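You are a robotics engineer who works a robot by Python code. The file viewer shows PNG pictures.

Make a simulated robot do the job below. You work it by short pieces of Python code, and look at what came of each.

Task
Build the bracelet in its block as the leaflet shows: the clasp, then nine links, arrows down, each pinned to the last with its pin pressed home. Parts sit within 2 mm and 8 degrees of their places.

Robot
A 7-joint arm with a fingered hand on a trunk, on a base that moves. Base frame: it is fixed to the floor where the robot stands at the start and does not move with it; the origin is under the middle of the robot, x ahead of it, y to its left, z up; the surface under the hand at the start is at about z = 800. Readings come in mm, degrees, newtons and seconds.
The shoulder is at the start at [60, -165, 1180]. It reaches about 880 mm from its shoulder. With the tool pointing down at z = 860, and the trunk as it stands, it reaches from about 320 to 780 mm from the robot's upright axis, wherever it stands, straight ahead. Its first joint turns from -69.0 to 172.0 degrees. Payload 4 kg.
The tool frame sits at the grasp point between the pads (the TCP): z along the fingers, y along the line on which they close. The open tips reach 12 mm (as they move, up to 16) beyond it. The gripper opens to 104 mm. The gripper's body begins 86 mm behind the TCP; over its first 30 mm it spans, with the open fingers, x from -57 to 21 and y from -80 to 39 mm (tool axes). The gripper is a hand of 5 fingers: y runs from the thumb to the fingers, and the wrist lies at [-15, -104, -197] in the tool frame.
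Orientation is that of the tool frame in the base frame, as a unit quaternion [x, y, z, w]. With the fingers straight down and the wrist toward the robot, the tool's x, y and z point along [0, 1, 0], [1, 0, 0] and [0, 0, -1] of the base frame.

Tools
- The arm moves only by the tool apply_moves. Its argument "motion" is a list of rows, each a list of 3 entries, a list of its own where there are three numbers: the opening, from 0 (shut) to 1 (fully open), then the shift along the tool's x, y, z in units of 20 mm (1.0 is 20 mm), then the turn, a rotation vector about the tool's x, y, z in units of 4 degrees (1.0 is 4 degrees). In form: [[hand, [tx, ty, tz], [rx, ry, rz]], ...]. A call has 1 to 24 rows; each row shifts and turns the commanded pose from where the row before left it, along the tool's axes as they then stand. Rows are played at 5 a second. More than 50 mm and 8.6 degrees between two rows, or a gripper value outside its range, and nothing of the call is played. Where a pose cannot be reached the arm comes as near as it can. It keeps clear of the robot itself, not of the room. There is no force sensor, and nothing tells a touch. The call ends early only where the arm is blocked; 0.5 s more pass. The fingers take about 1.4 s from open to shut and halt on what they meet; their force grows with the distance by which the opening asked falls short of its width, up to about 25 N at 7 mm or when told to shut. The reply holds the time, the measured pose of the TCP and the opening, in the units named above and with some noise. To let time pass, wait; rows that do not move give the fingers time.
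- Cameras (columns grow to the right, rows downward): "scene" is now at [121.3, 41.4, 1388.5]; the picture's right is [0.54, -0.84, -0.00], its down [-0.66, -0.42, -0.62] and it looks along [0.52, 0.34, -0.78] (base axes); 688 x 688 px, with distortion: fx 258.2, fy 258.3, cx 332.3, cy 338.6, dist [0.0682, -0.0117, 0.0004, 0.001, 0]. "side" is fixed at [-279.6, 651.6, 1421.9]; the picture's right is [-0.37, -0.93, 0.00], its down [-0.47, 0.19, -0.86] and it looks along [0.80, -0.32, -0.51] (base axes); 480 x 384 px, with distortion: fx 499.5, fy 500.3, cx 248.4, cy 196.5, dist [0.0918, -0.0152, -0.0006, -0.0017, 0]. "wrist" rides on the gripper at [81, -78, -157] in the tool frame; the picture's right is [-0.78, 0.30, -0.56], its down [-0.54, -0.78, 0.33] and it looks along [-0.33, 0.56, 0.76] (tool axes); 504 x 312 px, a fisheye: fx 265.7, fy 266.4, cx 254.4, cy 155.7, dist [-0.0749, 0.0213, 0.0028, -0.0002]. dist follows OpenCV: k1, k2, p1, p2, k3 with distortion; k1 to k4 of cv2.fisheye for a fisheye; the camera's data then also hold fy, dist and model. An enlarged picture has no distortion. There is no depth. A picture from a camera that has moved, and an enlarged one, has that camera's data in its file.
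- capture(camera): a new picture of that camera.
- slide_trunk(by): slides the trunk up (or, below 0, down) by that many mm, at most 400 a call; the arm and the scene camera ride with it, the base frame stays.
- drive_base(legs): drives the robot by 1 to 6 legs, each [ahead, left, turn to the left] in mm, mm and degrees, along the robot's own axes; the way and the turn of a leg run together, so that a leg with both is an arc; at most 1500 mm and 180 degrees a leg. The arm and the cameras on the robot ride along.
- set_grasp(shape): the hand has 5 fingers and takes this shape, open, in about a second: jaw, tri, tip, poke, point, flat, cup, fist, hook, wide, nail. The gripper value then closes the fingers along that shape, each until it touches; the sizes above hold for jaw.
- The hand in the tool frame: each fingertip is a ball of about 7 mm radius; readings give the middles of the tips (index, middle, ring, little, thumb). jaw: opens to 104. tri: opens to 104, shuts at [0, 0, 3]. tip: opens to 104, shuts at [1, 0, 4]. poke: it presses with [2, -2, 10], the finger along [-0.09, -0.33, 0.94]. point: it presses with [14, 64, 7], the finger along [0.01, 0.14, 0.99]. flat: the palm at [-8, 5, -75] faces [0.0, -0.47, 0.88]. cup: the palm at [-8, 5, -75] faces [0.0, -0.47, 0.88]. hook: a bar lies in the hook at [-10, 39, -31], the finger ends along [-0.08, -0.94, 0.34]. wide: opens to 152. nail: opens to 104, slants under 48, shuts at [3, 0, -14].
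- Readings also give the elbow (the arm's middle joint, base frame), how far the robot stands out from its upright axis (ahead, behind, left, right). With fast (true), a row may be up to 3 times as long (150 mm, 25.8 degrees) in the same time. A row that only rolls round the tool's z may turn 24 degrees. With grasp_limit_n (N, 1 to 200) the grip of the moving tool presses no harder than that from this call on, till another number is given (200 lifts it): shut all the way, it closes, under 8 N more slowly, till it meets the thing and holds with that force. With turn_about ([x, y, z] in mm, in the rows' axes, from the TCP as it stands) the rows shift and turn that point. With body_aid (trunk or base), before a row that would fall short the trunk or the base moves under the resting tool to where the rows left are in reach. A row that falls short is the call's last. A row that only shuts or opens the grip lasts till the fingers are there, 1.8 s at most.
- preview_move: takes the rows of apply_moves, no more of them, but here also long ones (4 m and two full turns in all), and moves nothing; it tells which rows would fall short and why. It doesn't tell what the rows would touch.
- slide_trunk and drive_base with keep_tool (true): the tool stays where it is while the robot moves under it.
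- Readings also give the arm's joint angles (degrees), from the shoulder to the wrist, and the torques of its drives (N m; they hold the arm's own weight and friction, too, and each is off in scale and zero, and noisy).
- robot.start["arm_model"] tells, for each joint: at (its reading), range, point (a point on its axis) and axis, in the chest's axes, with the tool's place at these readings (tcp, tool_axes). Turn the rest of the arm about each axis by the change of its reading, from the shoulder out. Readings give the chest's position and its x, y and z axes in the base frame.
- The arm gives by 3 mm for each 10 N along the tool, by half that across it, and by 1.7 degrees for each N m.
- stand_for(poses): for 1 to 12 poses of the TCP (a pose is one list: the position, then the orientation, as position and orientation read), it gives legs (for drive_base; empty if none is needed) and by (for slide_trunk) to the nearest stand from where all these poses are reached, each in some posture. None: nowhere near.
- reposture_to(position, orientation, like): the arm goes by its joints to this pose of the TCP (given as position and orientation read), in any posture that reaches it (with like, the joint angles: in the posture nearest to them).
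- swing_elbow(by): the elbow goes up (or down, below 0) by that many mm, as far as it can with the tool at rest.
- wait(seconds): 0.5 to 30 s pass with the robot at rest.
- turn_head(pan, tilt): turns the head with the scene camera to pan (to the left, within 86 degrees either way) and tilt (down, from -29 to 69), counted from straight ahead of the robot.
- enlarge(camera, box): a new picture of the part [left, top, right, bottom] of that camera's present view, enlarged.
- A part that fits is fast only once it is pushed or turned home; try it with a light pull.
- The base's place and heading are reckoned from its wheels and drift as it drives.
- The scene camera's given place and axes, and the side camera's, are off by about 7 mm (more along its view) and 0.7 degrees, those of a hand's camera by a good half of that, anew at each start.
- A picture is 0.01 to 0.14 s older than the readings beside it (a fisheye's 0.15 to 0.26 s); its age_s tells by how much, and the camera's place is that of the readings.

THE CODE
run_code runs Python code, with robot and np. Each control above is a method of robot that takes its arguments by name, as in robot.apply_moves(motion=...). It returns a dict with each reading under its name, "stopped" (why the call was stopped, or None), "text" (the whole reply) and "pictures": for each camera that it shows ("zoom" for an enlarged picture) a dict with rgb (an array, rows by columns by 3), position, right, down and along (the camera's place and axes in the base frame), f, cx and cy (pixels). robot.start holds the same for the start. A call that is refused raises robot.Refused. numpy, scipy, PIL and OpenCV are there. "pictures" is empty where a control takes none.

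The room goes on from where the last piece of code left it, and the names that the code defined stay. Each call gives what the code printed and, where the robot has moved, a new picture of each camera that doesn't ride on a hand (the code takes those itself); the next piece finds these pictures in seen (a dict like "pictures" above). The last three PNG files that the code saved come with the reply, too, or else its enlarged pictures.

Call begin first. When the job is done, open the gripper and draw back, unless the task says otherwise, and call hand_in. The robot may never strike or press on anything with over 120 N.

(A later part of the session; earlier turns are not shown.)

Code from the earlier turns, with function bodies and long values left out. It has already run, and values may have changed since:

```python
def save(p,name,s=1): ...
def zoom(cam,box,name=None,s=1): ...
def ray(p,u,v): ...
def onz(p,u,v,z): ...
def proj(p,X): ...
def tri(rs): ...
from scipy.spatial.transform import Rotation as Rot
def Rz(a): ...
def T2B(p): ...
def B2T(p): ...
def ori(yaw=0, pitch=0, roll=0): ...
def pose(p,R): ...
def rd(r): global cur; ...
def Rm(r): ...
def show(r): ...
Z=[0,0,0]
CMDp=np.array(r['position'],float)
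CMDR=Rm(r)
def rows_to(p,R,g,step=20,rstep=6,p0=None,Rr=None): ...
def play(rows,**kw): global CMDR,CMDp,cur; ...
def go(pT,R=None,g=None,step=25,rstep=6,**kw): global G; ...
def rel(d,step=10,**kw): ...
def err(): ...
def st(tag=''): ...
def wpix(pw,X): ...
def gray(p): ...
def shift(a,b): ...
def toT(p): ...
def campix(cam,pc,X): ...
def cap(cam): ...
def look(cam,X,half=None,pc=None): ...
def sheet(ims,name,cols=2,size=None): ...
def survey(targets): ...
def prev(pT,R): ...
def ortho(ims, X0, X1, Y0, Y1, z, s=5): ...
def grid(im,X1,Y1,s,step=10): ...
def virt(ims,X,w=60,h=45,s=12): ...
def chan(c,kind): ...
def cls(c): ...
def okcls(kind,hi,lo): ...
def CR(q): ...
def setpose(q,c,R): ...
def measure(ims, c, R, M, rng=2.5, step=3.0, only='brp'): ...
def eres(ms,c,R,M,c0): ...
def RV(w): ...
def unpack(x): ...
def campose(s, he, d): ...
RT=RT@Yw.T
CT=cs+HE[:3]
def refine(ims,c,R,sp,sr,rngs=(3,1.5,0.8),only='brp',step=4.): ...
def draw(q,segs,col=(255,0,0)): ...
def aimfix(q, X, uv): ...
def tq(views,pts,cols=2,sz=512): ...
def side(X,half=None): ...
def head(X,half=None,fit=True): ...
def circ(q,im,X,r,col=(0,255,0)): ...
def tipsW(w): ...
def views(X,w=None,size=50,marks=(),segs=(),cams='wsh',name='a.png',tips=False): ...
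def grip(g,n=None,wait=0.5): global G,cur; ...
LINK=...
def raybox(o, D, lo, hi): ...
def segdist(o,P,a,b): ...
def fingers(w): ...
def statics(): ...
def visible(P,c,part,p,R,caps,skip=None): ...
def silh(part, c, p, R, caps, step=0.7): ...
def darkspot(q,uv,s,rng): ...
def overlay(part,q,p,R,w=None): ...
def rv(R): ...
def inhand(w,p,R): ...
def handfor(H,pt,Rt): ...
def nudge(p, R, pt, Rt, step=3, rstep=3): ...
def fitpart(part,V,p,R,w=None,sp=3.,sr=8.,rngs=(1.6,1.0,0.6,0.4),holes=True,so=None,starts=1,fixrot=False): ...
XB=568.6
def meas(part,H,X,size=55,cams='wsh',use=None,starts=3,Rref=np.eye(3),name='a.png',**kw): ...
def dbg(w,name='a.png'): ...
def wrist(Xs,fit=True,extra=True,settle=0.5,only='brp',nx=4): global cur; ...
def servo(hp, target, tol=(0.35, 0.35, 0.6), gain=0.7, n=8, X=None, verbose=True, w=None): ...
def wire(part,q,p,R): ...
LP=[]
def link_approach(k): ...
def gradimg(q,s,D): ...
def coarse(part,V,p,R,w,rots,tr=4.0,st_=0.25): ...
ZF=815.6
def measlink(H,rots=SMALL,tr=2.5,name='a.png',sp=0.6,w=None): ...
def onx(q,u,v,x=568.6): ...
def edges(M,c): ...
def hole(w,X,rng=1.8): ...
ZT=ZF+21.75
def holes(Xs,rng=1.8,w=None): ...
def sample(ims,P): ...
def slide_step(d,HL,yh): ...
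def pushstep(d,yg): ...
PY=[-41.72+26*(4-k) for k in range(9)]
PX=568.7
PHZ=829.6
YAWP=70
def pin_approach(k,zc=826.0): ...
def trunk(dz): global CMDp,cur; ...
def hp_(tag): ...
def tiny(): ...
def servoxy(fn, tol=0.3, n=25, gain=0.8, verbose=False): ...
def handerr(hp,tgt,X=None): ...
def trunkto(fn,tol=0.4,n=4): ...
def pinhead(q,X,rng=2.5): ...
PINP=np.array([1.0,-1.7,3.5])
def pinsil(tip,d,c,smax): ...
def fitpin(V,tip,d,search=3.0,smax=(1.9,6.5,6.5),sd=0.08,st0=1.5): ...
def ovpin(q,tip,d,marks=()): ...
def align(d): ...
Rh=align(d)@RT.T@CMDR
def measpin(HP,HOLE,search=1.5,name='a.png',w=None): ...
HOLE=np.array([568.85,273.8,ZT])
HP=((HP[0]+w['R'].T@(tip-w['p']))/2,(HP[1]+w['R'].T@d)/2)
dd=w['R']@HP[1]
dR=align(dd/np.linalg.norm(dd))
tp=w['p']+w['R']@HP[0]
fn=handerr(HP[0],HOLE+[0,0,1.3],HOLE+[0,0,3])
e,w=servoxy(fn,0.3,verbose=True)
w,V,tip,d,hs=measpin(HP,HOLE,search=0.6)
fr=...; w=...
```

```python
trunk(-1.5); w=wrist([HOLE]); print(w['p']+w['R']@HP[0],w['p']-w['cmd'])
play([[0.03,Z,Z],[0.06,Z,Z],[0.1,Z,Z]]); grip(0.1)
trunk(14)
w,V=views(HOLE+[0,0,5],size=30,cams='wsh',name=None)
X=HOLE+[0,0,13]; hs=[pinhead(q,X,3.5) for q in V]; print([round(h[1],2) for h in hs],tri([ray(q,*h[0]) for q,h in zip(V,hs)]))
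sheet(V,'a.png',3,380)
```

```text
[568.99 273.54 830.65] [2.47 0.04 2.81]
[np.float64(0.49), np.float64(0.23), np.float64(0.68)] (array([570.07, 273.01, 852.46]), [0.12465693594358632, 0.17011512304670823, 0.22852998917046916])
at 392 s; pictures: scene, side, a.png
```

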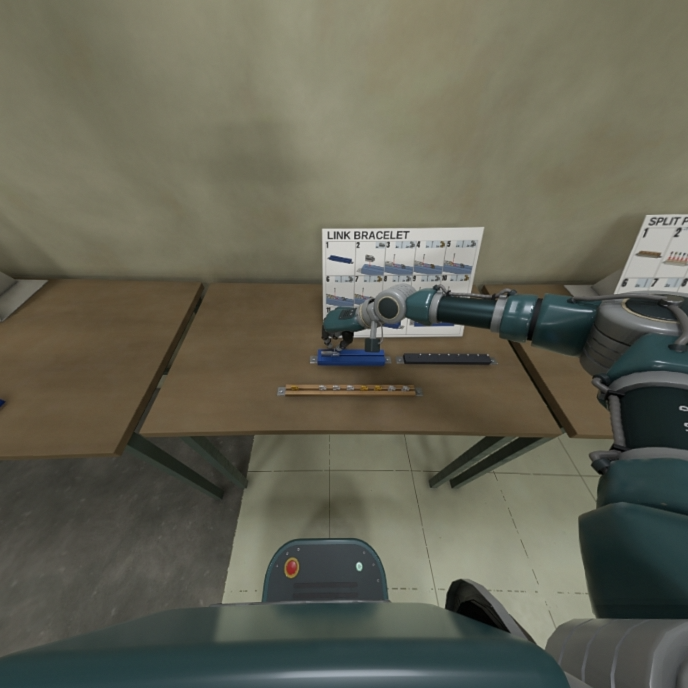

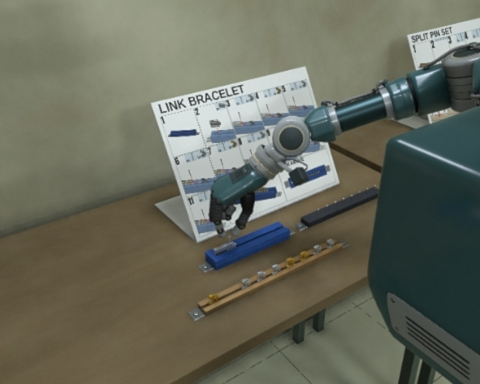

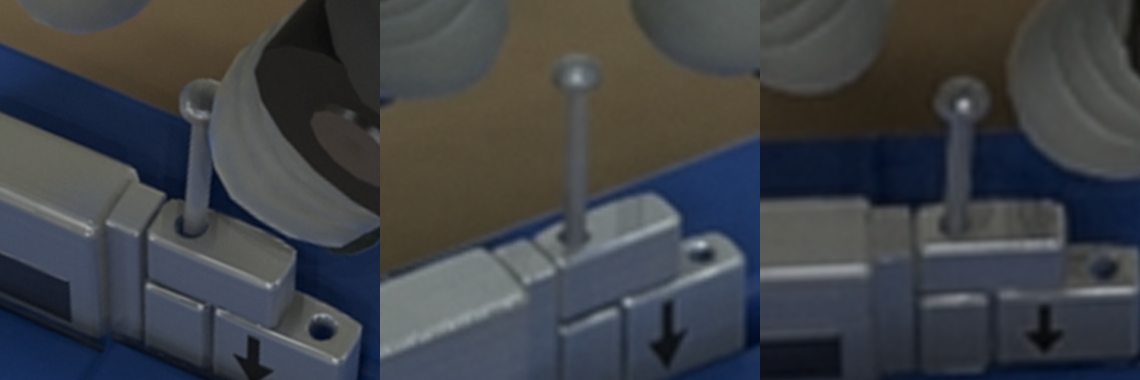

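```python
PHD=np.array([570.07,273.01,852.46])
trunk(-0) if False else None
rel([0,0,35],step=10)
r=robot.set_grasp(shape='poke'); cur=r; print(r['fingertips'],r['grip_width'])
G=1.0
grip(0,200,0.5); print(cur['fingertips'],cur['grip_width'])
POKE=np.array(cur['fingertips'][0]); Rh=ori(YAWP,0,-15)
go(PHD+[0,0,16]-RT.T@Rh@POKE,Rh,step=8,rstep=3); st()
w,V=views(PHD+[0,0,8],size=50,cams='wsh',name=None,tips=True); sheet(V,'a.png',3,380); print(w['p']+w['R']@POKE)
```

```text
[[2.9, 3.7, 3.3], [-8.9, -4.3, -45.1], [-25.1, -6.8, -49.6], [-37.6, -9.9, -57.1], [11.4, 1.6, -38.7]] 0.0
[[1.9, 0.7, 2.8], [-8.5, -4.6, -46.8], [-25.1, -7.0, -54.8], [-36.6, -9.6, -62.8], [5.9, -2.8, -40.8]] 0.0
 T [573.96 271.55 873.9 ] err [2.58 0.5  2.92] [0.   0.14 0.35] w 0.0 tips [1.9, 0.7, 2.8] [5.9, -2.8, -40.8] elb [ 319.  -94. 1128.]
[572.89 273.66 870.85]
at 397 s; pictures: scene, side, a.png
```

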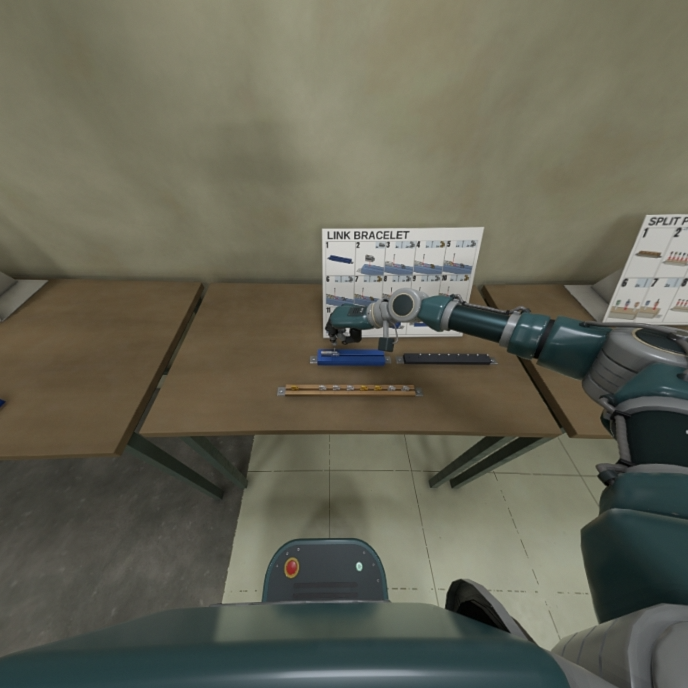

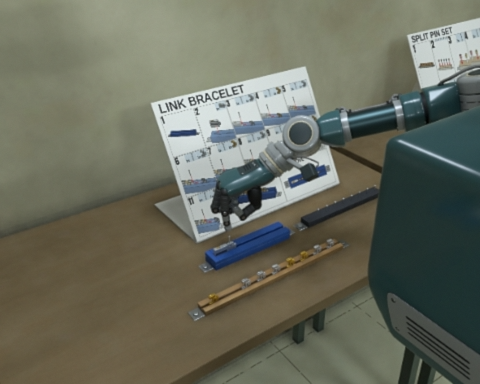

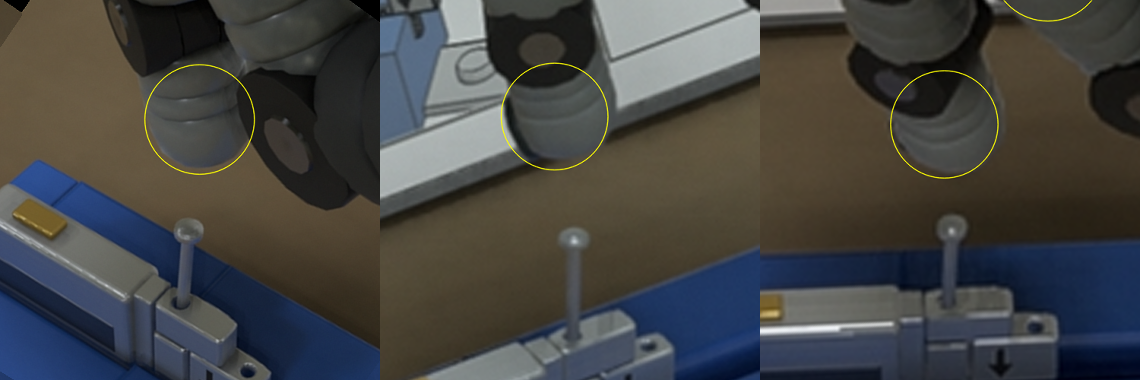

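```python
POKE=np.array([1.9,0.2,2.6])
tgt=np.array([569.5,273.4,862.5]); fn=handerr(POKE,tgt,HOLE+[0,0,12])
e,w=fn(); rel([e[0],e[1],e[2]+1],step=3)
e,w=servoxy(fn,0.45); print(e)
fr=[]
def pressview(z):
    w,V=views([XB,HOLE[1],z],size=34,cams='wsh',name=None); pk=w['p']+w['R']@POKE
    print('poke',pk,'hand-cmd',w['p']-w['cmd'],'tip',w['tips'][0],'tq',cur['joint torques']); return w,V,pk
trunk(e[2]-3.5); w,V,pk=pressview(846); fr+=V
trunk(-3); w,V,pk=pressview(846); fr+=V
sheet(fr,'a.png',3,380)
```

```text
servoxy 3 [0.33, -0.04]
[ 0.33 -0.04 -0.14]
poke [569.41 273.37 859.13] hand-cmd [3.02 0.37 1.48] tip [1.9 0.7 2.8] tq [14.77, 2.46, 7.74, 1.47, 0.34, 0.56, -0.01]
poke [569.5  273.24 856.99] hand-cmd [3.11 0.24 2.34] tip [ 2.6 -0.9  3. ] tq [13.63, 2.26, 6.84, 1.12, 0.15, 0.37, -0.04]
at 403 s; pictures: scene, side, a.png
```

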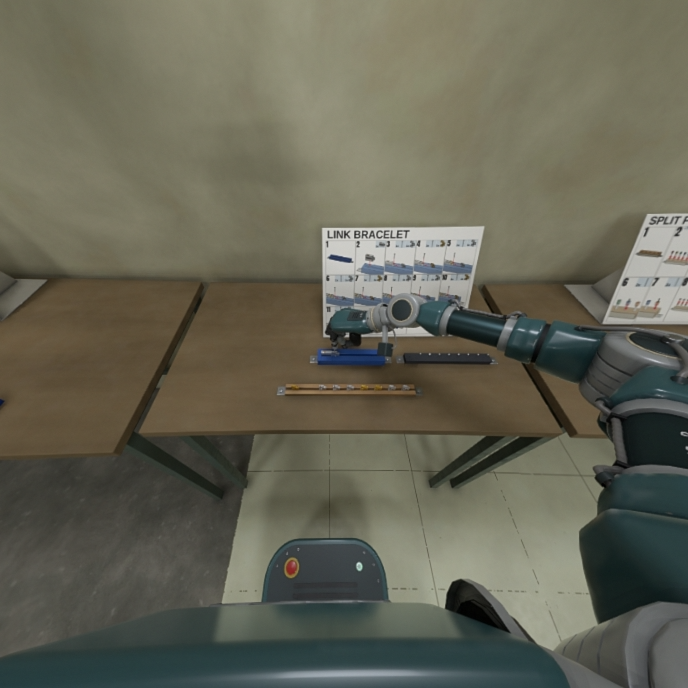

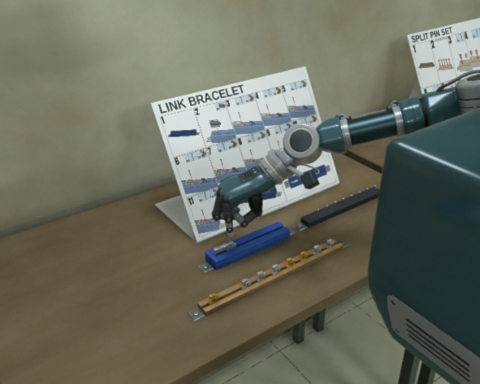

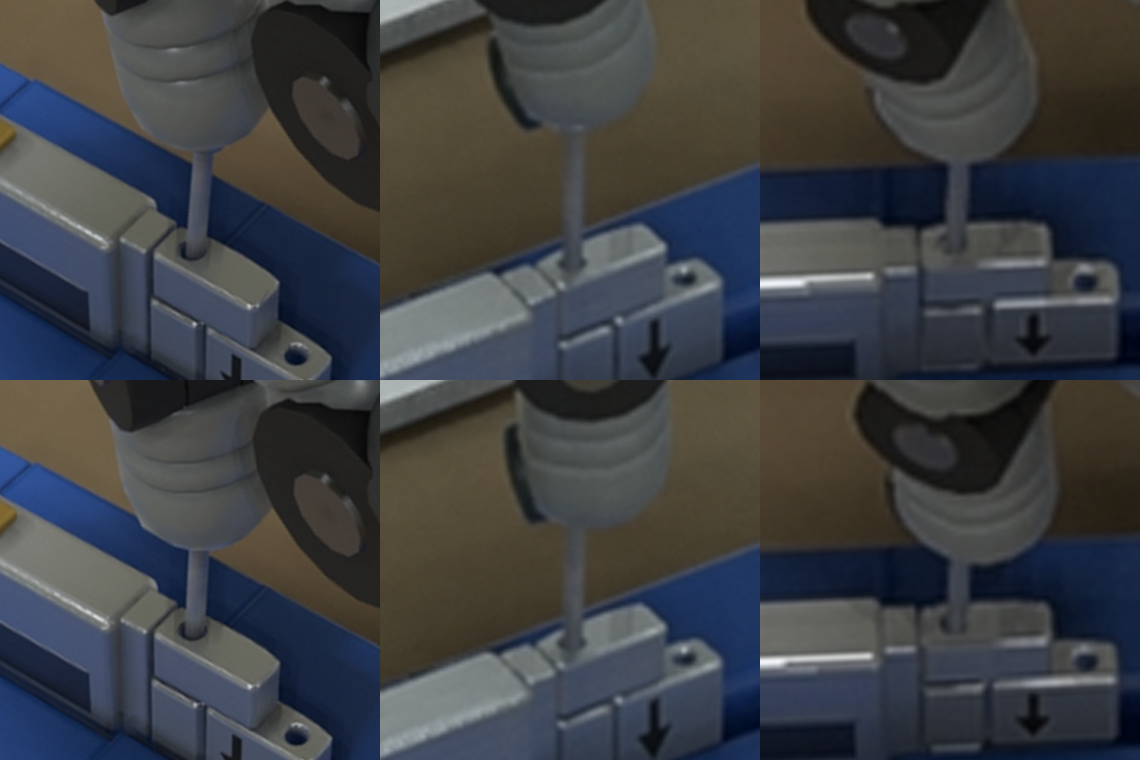

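```python
trunk(7)
w,V=views(HOLE+[0,0,9],size=30,cams='wsh',name=None)
hs=[pinhead(q,HOLE+[0,0,14],3) for q in V]; PHD,e=tri([ray(q,*h[0]) for q,h in zip(V,hs)]); print([round(h[1],2) for h in hs],PHD,e,w['tips'][0])
cp=B2T(CMDp)+RT.T@CMDR@POKE; Rh=ori(YAWP,0,-24); go(cp-RT.T@Rh@POKE,Rh,step=3,rstep=2)
tgt=np.array([(PHD[0]+568.7)/2,(PHD[1]+273.8)/2+0.5,PHD[2]+10]); fn=handerr(POKE,tgt,HOLE+[0,0,12])
e,w=servoxy(fn,0.45); print(e,cur['joint torques'])
fr=[]
trunk(e[2]-4.5); w,V,pk=pressview(846)
trunk(-2); w,V,pk=pressview(846); fr+=V
trunk(-2); w,V,pk=pressview(846); fr+=V
sheet(fr,'a.png',3,380)
```

```text
[np.float64(0.3), np.float64(0.25), np.float64(0.33)] [569.18 272.87 851.8 ] [0.18517917043072912, 0.2786576139105638, 0.4029581230690053] [2.9 0.  2.6]
  servoxy 5 [0.42, -0.12]
[ 0.42 -0.12 -0.9 ] [13.89, 3.78, 7.68, 2.15, 0.45, 0.39, -0.01]
poke [568.6  273.81 858.12] hand-cmd [3.33 0.11 1.88] tip [ 2.2 -0.6  3.2] tq [13.77, 3.89, 7.39, 2.19, 0.37, 0.35, -0.01]
poke [568.56 273.8  855.96] hand-cmd [3.29 0.1  1.71] tip [1.6 3.6 3.9] tq [13.58, 3.76, 6.95, 1.96, 0.26, 0.27, -0.04]
poke [567.92 274.   853.64] hand-cmd [2.66 0.3  1.39] tip [ 3.3 -2.2  2. ] tq [14.13, 4.25, 7.83, 1.37, 0.25, 0.78, -0.12]
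at 415 s; pictures: scene, side, a.png
```

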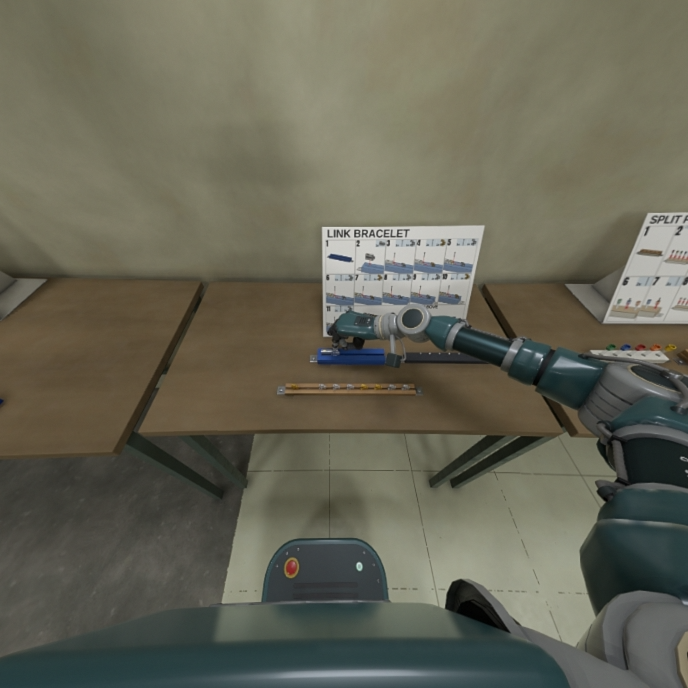

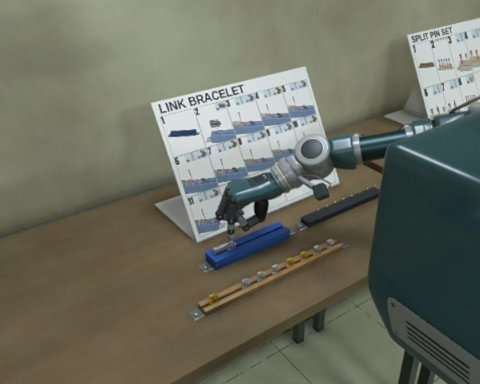

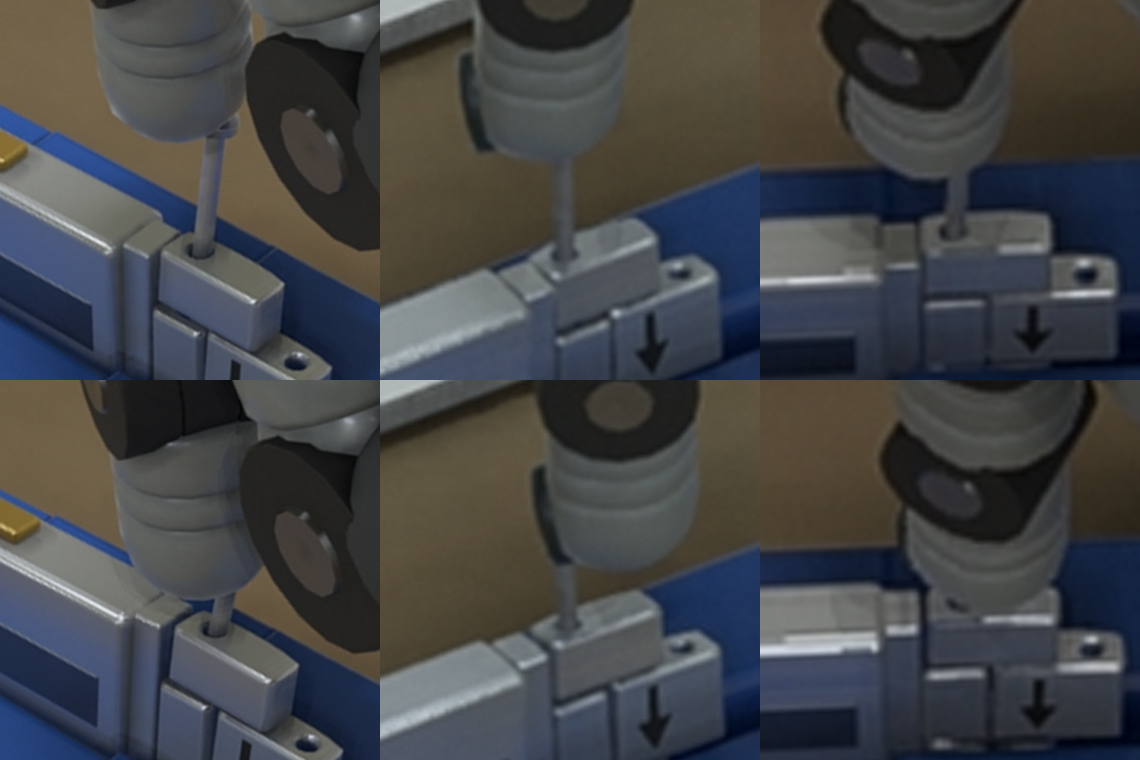

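```python
trunk(16)
w,V=views(HOLE+[0,-3,2],size=36,cams='wsh',name=None)
hs=[pinhead(q,HOLE+[0.5,0,13],3) for q in V]; PHD,e=tri([ray(q,*h[0]) for q,h in zip(V,hs)]); print([round(h[1],2) for h in hs],PHD,e,w['tips'][0])
p,R,inf=fitpart(LINK,V,[568.7,273.8,ZF],np.eye(3),None,sp=1,sr=4,starts=3); print(p,rv(R),inf['inl'],inf['n'])
sheet(V,'a.png',2)
```

```text
[np.float64(0.3), np.float64(0.59), np.float64(0.63)] [568.11 273.06 852.24] [1.3950426198987154, 0.5402517354111749, 0.9260320054677351] [2.  1.3 2.9]
[567.95 273.5  816.36] [-0.03  0.15 -0.37] 128 [68, 53, 68]
at 416 s; pictures: scene, side, a.png
```

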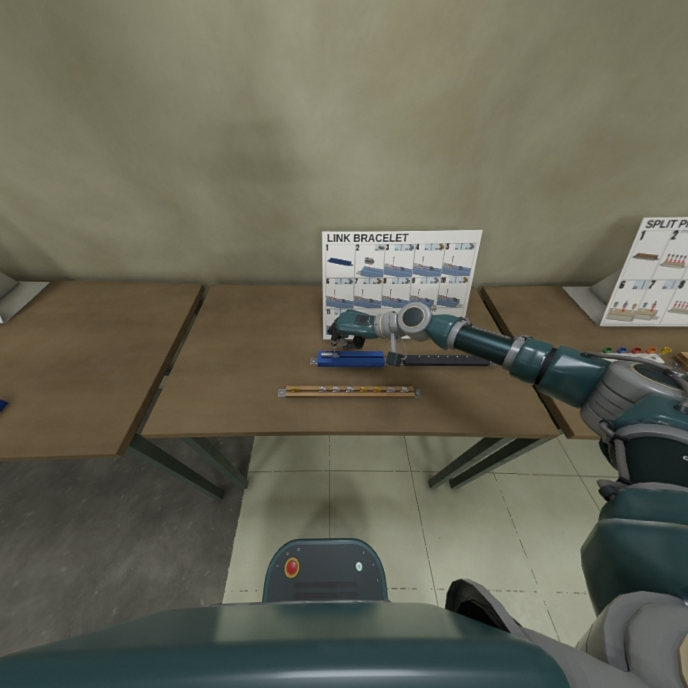

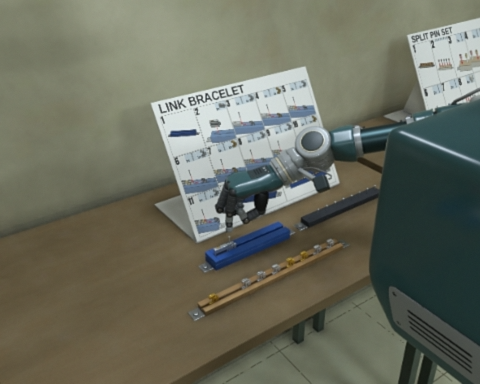

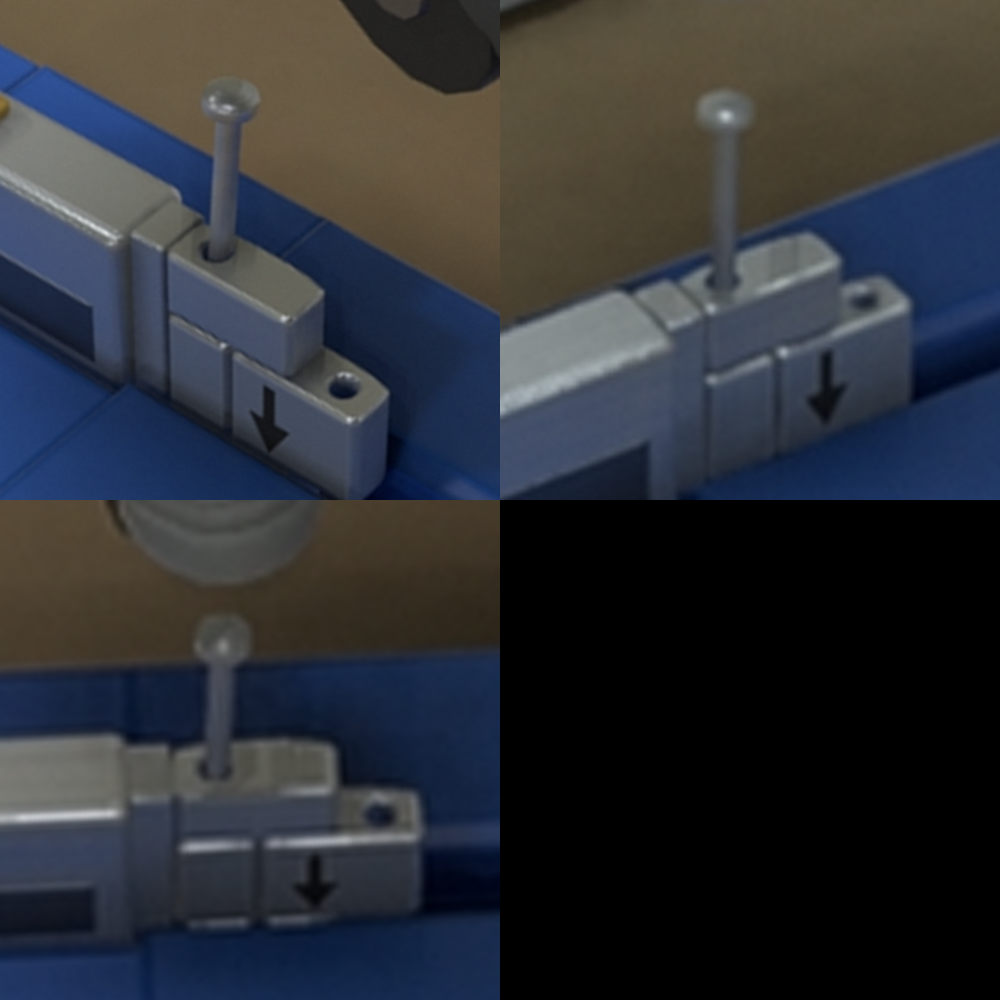

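```python
PHD,e=tri([ray(V[0],231,103),ray(V[1],225,111),ray(V[2],223,139)]); print(PHD,e)
rel([0,0,30],step=10)
cur=robot.set_grasp(shape='tip'); grip(0.1); grip(0,9,1.0); st()
Rh=ori(YAWP,0,-7); GRV=np.array([1.0,-1.7,3.5])
go(PHD+[0,0,14]-RT.T@Rh@GRV,Rh,step=6,rstep=3)
w,V=views(PHD+[0,0,8],size=34,cams='wsh',name=None,tips=True); sheet(V,'a.png',3,380); print(w['p']+w['R']@GRV,w['tips'][[0,4]], cur['trunk travel left (down, up)'])
```

```text
[569.18 272.69 852.11] [0.14054930693302878, 0.05089243801627209, 0.09086953030677494]
 T [569.91 271.03 901.5 ] err [ 3.27 -0.85  0.96] [0.04 0.01 0.15] w 0.0 tips [2.1, 3.3, 4.3] [-0.7, -8.0, 4.1] elb [ 291. -113. 1112.]
[572.21 273.73 866.86] [[ 1.2  4.5  4.8]
 [-1.3 -7.5  3.7]] [-698.0, 212.0]
at 426 s; pictures: scene, side, a.png
```

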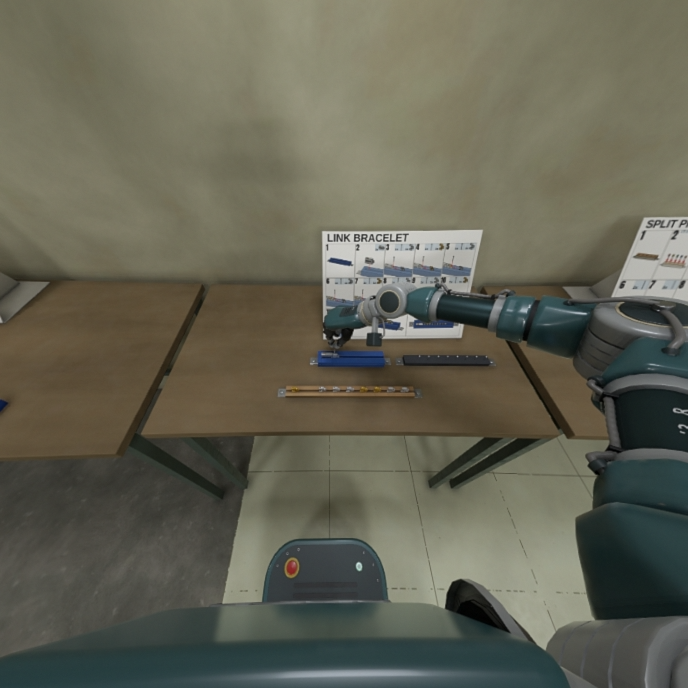

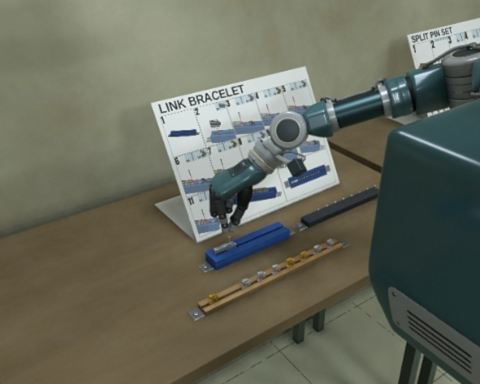

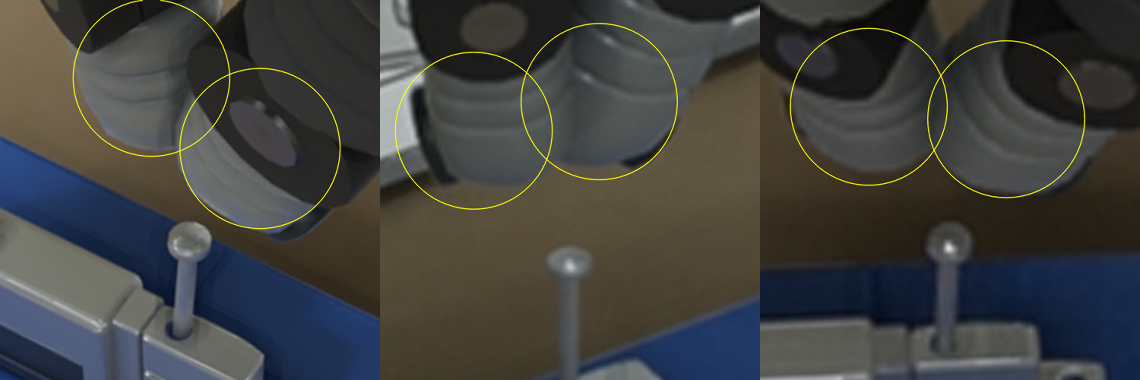

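```python
GRV=np.array([0.6,-2.2,3.5])
tgt=np.array([568.9,273.0,PHD[2]+9.5]); fn=handerr(GRV,tgt,HOLE+[0,0,12])
e,w=fn(); rel([e[0],e[1],e[2]+1],step=3)
e,w=servoxy(fn,0.45); print(e,cur['joint torques'])
def pressview(z,hp=GRV):
    w,V=views([XB,HOLE[1],z],size=34,cams='wsh',name=None); pk=w['p']+w['R']@hp
    print('pk',pk,'h-c',w['p']-w['cmd'],'tips',w['tips'][[0,4]].ravel(),'tq',cur['joint torques'][:4]); return w,V,pk
fr=[]
trunk(e[2]-3); w,V,pk=pressview(846)
trunk(-2); w,V,pk=pressview(846); fr+=V
trunk(-2); w,V,pk=pressview(846); fr+=V
sheet(fr,'a.png',3,380)
```

```text
servoxy 13 [0.08, -0.2]
[ 0.08 -0.2  -2.16] [15.47, 1.66, 7.76, 0.71, 0.25, 0.6, -0.01]
pk [569.16 273.12 858.97] h-c [ 3.55 -0.78  2.16] tips [ 5.2  2.5  4.3 -0.8 -4.2  2.7] tq [15.3, 0.89, 7.63, 0.68]
pk [569.28 272.99 856.76] h-c [ 3.67 -0.91  1.95] tips [ 5.2  2.5  4.3 -0.8 -4.2  2.7] tq [15.1, 1.16, 7.2, 0.7]
pk [568.4  273.17 855.04] h-c [ 2.79 -0.73  2.23] tips [ 2.3 -2.3  1.7 -6.4 -5.8  1.4] tq [15.52, 1.44, 8.2, -0.63]
at 444 s; pictures: scene, side, a.png
```

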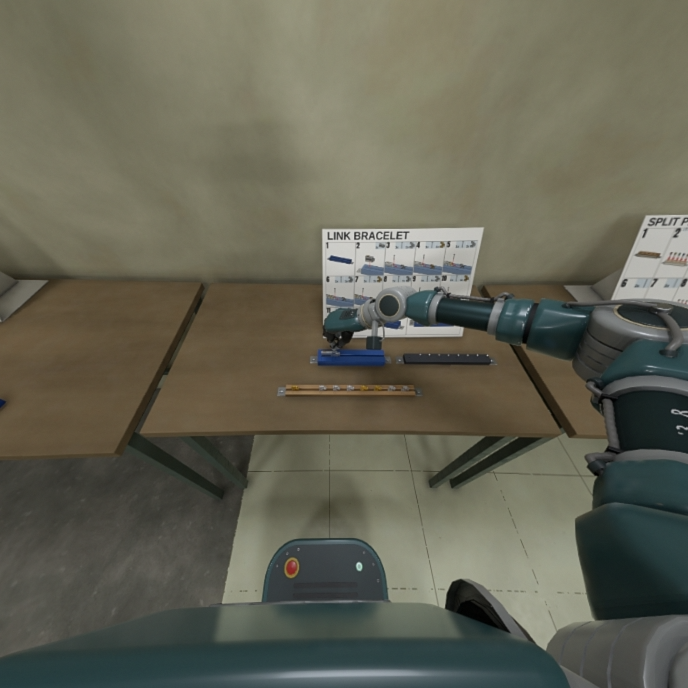

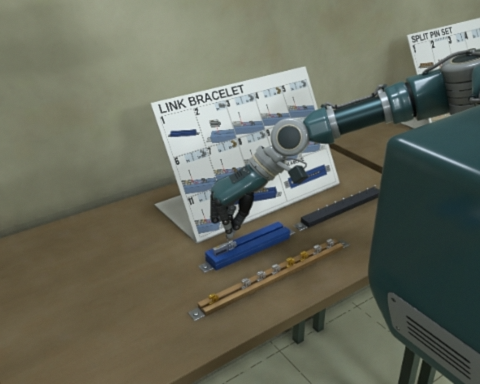

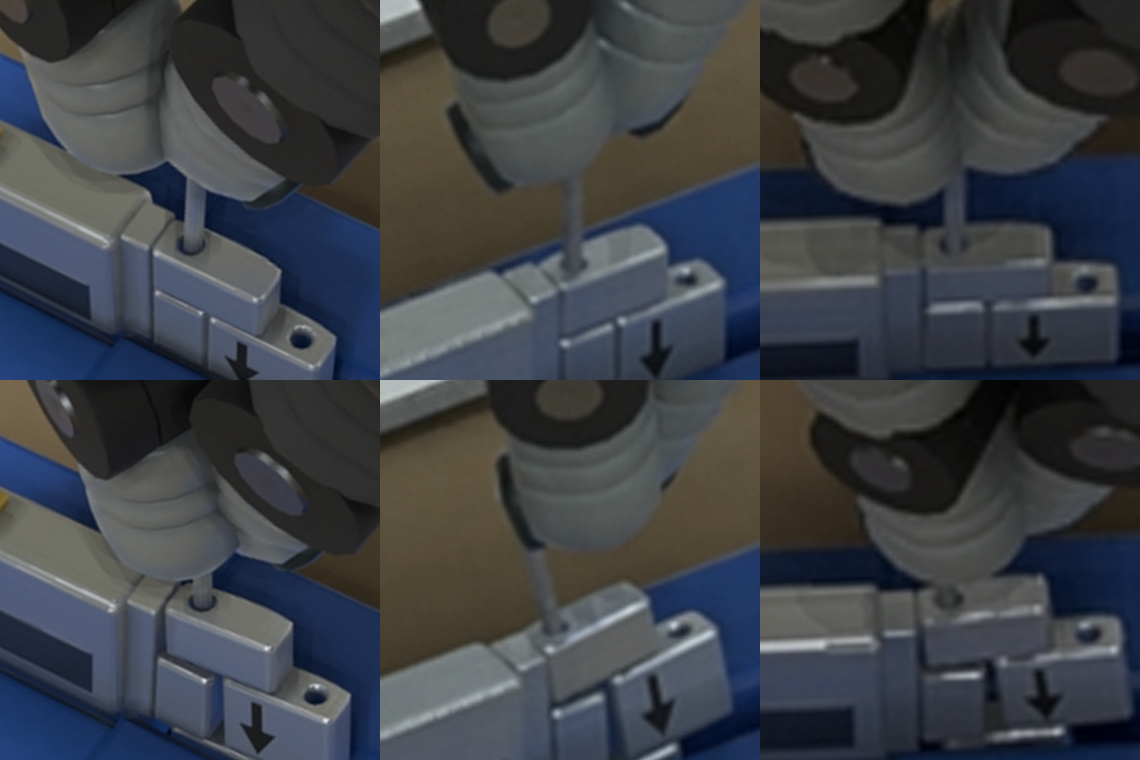

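```python
trunk(16); grip(0.1)
w,V=views(HOLE+[0,-3,2],size=36,cams='wsh',name=None)
p,R,inf=fitpart(LINK,V,[568.7,273.8,ZF],np.eye(3),None,sp=1,sr=4,starts=3); print(p,rv(R),inf['inl'],inf['n'])
sheet(V,'a.png',2)
```

```text
[567.98 273.38 816.25] [ 0.06  0.72 -0.07] 141 [62, 50, 80]
at 446 s; pictures: scene, side, a.png
```

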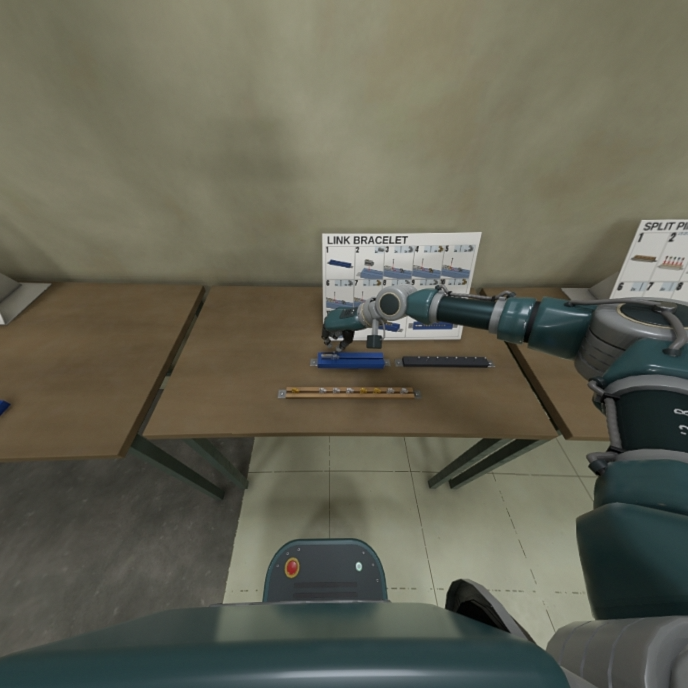

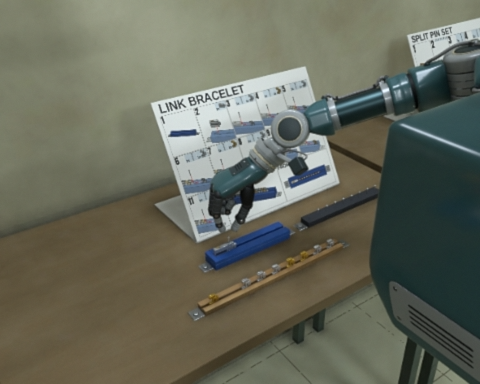

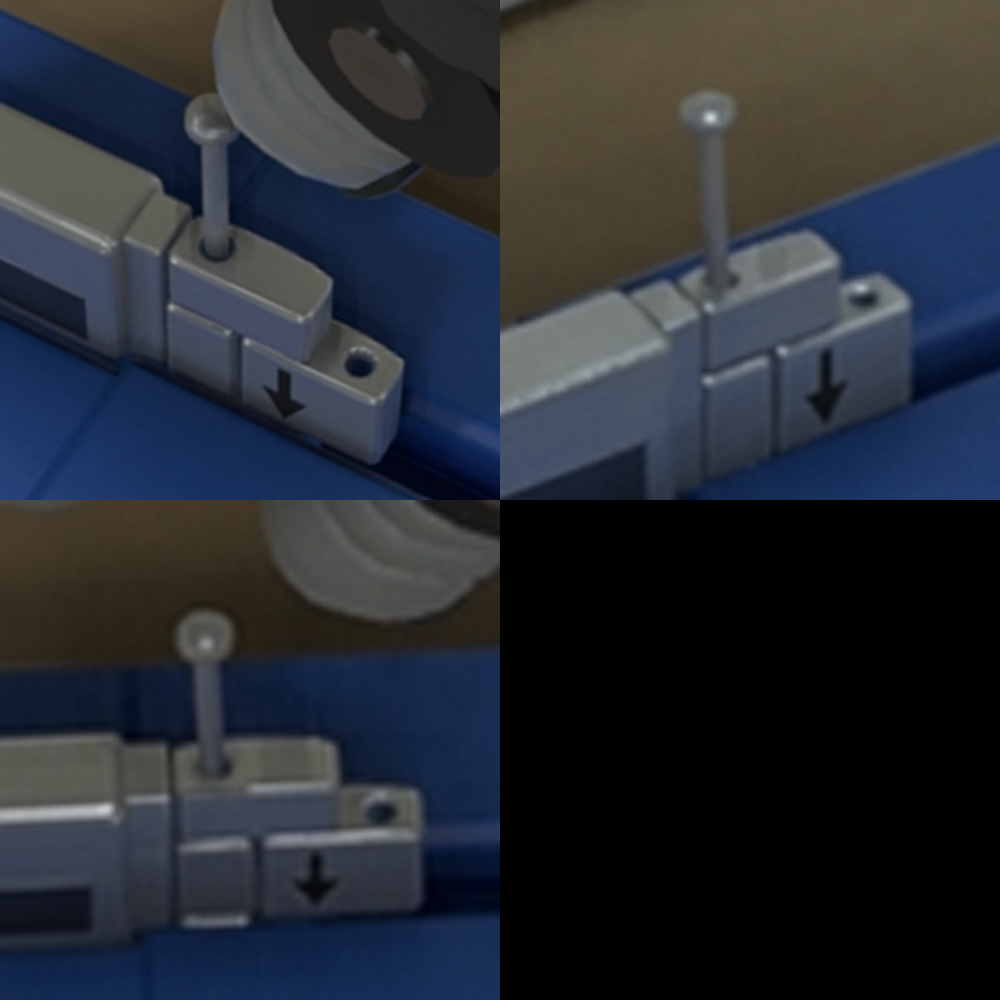

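```python
PHD,e=tri([ray(V[0],213,118),ray(V[1],209,112),ray(V[2],206,136)]); print(PHD,e)
AX=np.array([568.45,273.55])
tgt=np.array([PHD[0],AX[1],PHD[2]-2.3]); fn=handerr(PINP,tgt,HOLE+[0,0,8])
e,w=fn(); rel([e[0],e[1],e[2]+3],step=3)
e,w=servoxy(fn,0.45); e,w=trunkto(fn,n=2); print(e)
fr=[]
w,V,pk=pressview(846,PINP); fr+=V
grip(0,8,0.5)
w,V,pk=pressview(846,PINP); fr+=V
sheet(fr,'a.png',3,380)
```

```text
[569.36 273.97 852.54] [0.09753283237922766, 0.07049438169545204, 0.07211621251618834]
  servoxy 1 [0.17, -0.05]
[-0.25  0.12  0.03]
pk [569.54 273.52 850.14] h-c [ 3.59 -0.88  2.62] tips [  0.4  11.6   3.8   0.1 -12.6   2.3] tq [15.56, 1.58, 7.61, 0.81]
pk [569.73 273.27 850.31] h-c [ 3.78 -1.12  2.79] tips [ 1.6  5.1  2.9 -1.  -4.2  2.3] tq [14.75, 0.89, 7.43, 1.25]
at 454 s; pictures: scene, side, a.png
```

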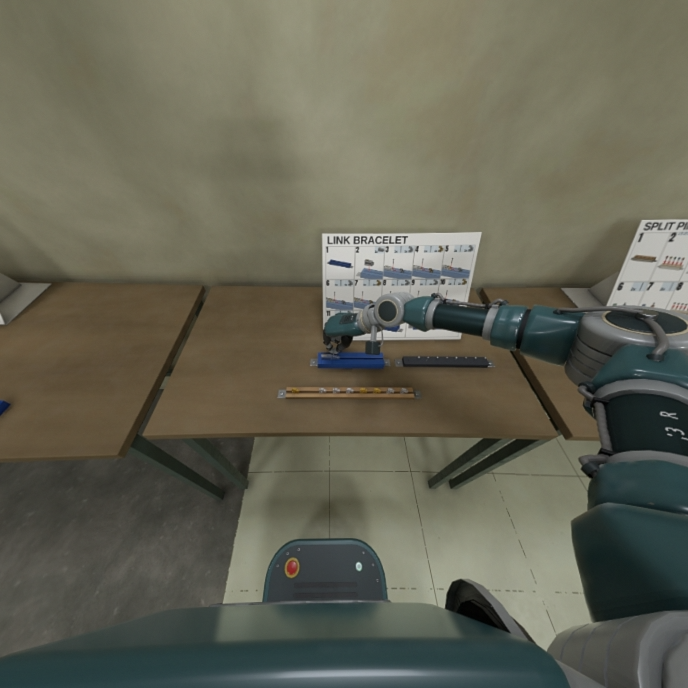

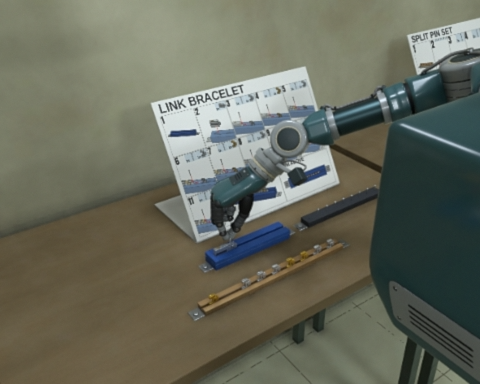

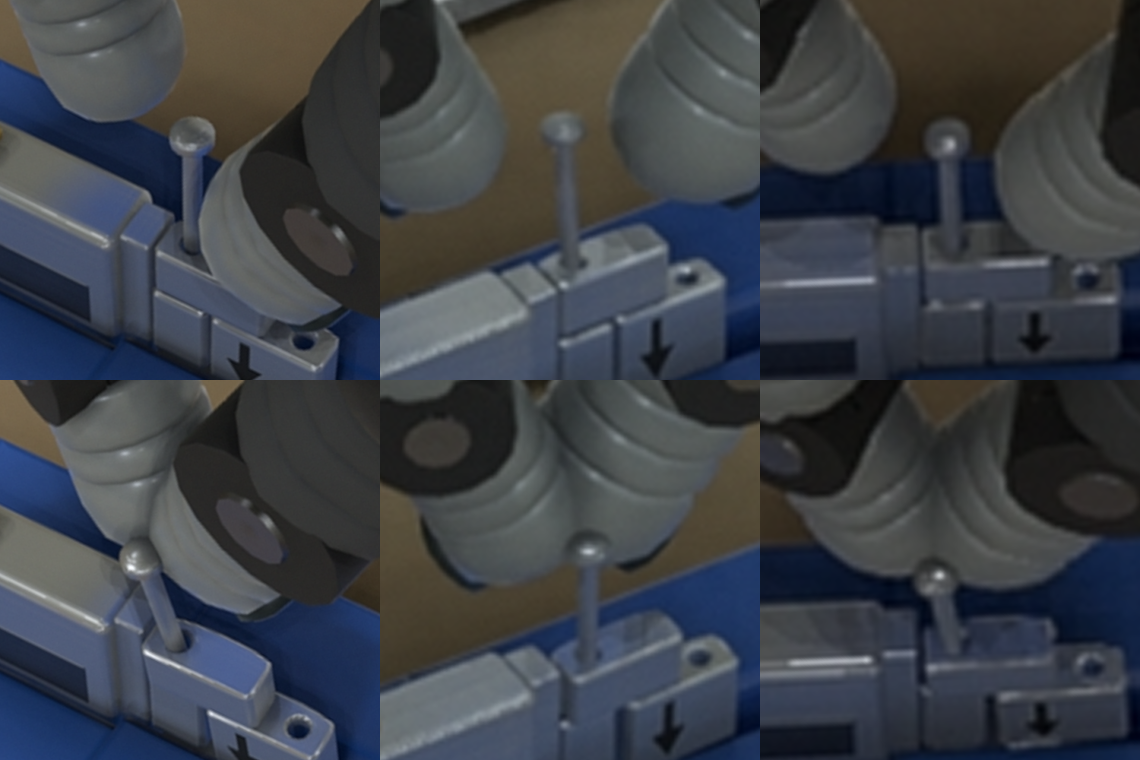

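```python
trunk(14); grip(0.1)
w,V=views(HOLE+[0,-3,2],size=36,cams='wsh',name=None)
p,R,inf=fitpart(LINK,V,[568.3,273.5,816],np.eye(3),None,sp=1,sr=4,starts=3); print(p,rv(R),inf['inl'],inf['n'],cur['trunk travel left (down, up)'])
sheet(V,'a.png',3,380)
```

```text
[567.91 272.38 816.42] [-0.77  2.22 -0.01] 151 [73, 62, 76] [-715.0, 195.0]
at 457 s; pictures: scene, side, a.png
```

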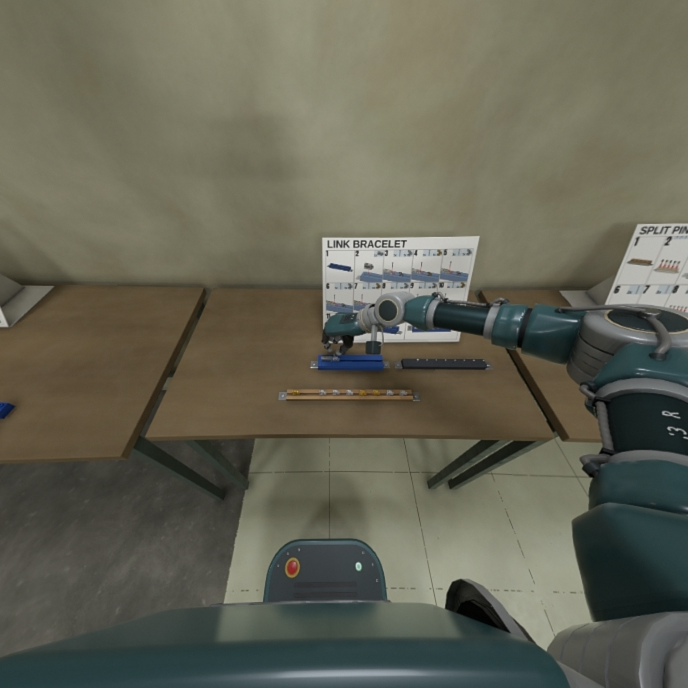

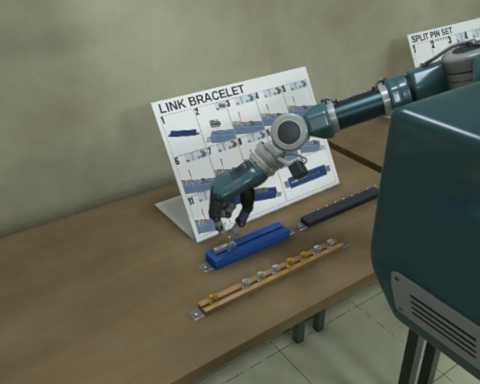

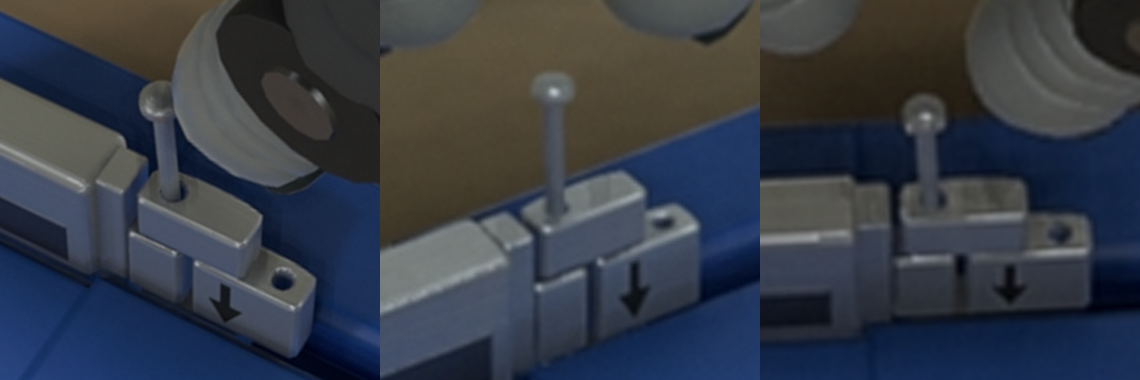

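```python
k_=500/380
PHD,e=tri([ray(V[0],159*k_,100*k_),ray(V[1],172*k_,88*k_),ray(V[2],164*k_,115*k_)]); print(PHD,e)
rel([0,0,30],step=10)
trunk(-35); rel([0,0,35],step=10)
cam=np.array([468.6,LP[4][1]-6,1020.]); Rh=ori(0)
go(cam-RT.T@Rh@CT+[0,0,30],Rh,step=20); go(cam-RT.T@Rh@CT,step=10); st()
out=[]
for yy in (0,-12.15):
    X=np.array([468.6,LP[4][1]+yy,826]); 
    servo(CT,[X[0],X[1],1020],tol=(1.5,1.5,5),n=2,X=X,verbose=False)
    w=wrist([X]); out.append(ortho(w['ims'],461,476,LP[4][1]-18,LP[4][1]+6,826,20))
sheet(out,'a.png',2)
```

```text
[567.87 273.39 852.83] [0.06896258485785108, 0.04964384140071755, 0.10678776298759586]
 T [548.34 153.42 865.6 ] err [ 2.59 -0.01  1.71] [ 0.07 -0.09  0.31] w 11.4 tips [1.0, 11.9, 4.6] [0.1, -13.6, 2.9] elb [ 296. -128. 1169.]
at 471 s; pictures: scene, side, a.png
```

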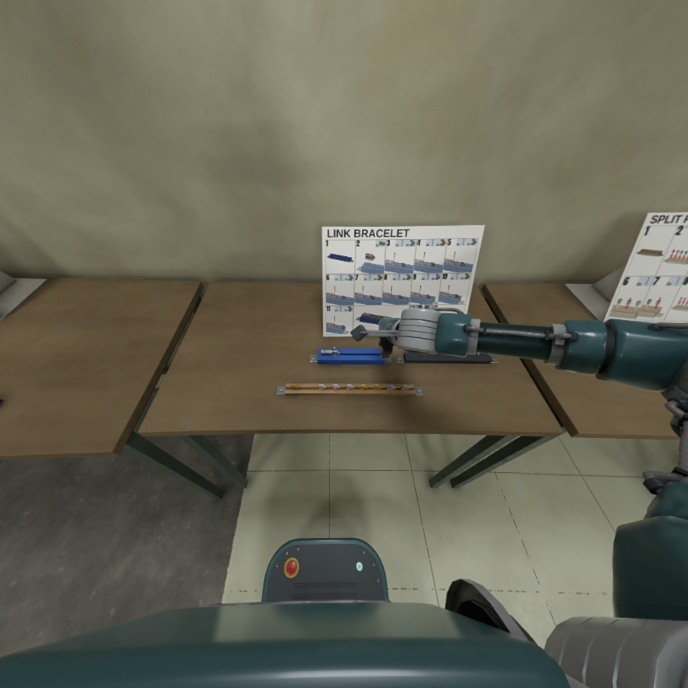

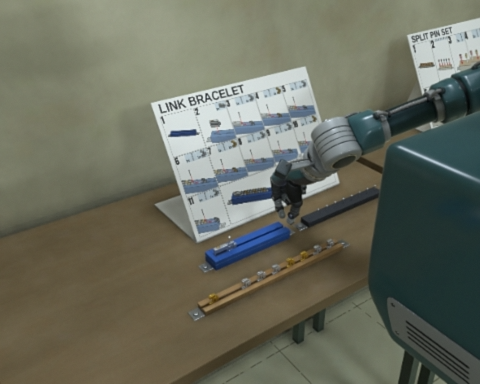

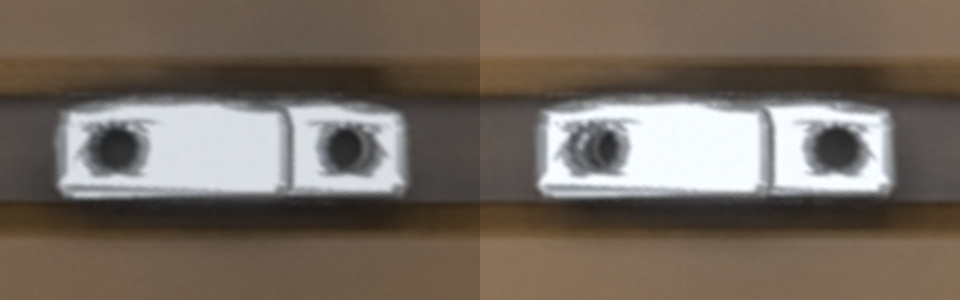

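```python
rel([0,0,20],step=10)
cur=robot.set_grasp(shape='poke'); G=0; grip(0,200,0.5); print(cur['fingertips'][0])
PT=np.array([PX,PY[1],PHZ])
def poketest(roll,strokes,off=(0,0),show=False):
    Rh=ori(YAWP,0,roll); hp=np.array(cur['fingertips'][0])*0.5+POKE*0.5
    go(PT+[0,0,14]-RT.T@Rh@hp-[2,0,1.5],Rh,step=15,rstep=4)
    tgt=PT+[0,0,8]+RT.T@ori(YAWP)@np.array([off[0],off[1],0]); fn=handerr(hp,tgt,PT)
    e,w=servoxy(fn,0.5,n=10); e,w=trunkto(fn,n=2); h0=w['p']-w['cmd']; q0=np.array(cur['joint torques']); print('roll',roll,'start',e,w['tips'][0]); tot=0; fr=[]
    for s in strokes:
        trunk(-s); tot+=s; w=wrist([PT]); print('  stroke',tot,'give',w['p']-w['cmd']-h0,'tip',w['tips'][0],'dq',np.array(cur['joint torques'])-q0)
        if show: fr+=views(PT+[0,0,1],w=w,size=30,cams='wsh',name=None)[1]
    trunk(tot+4); return fr
fr=poketest(-15,[5,3],show=True)
sheet(fr,'a.png',3,380)
```

```text
[3.4, -10.6, -1.1]
  servoxy 2 [-0.33, -0.01]
roll -15 start [-0.18 -0.01 -0.11] [  3.2 -11.1  -0.7]
  stroke 5 give [ 0.13 -0.05  0.09] tip [  3.2 -11.1  -0.7] dq [-0.08 -0.2   0.05  0.02  0.   -0.02  0.  ]
  stroke 8 give [-0.22 -0.48  0.24] tip [  3.2 -11.1  -0.7] dq [ 0.13 -1.76  0.13  0.62  0.17  0.07  0.03]
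at 486 s; pictures: scene, side, a.png
```

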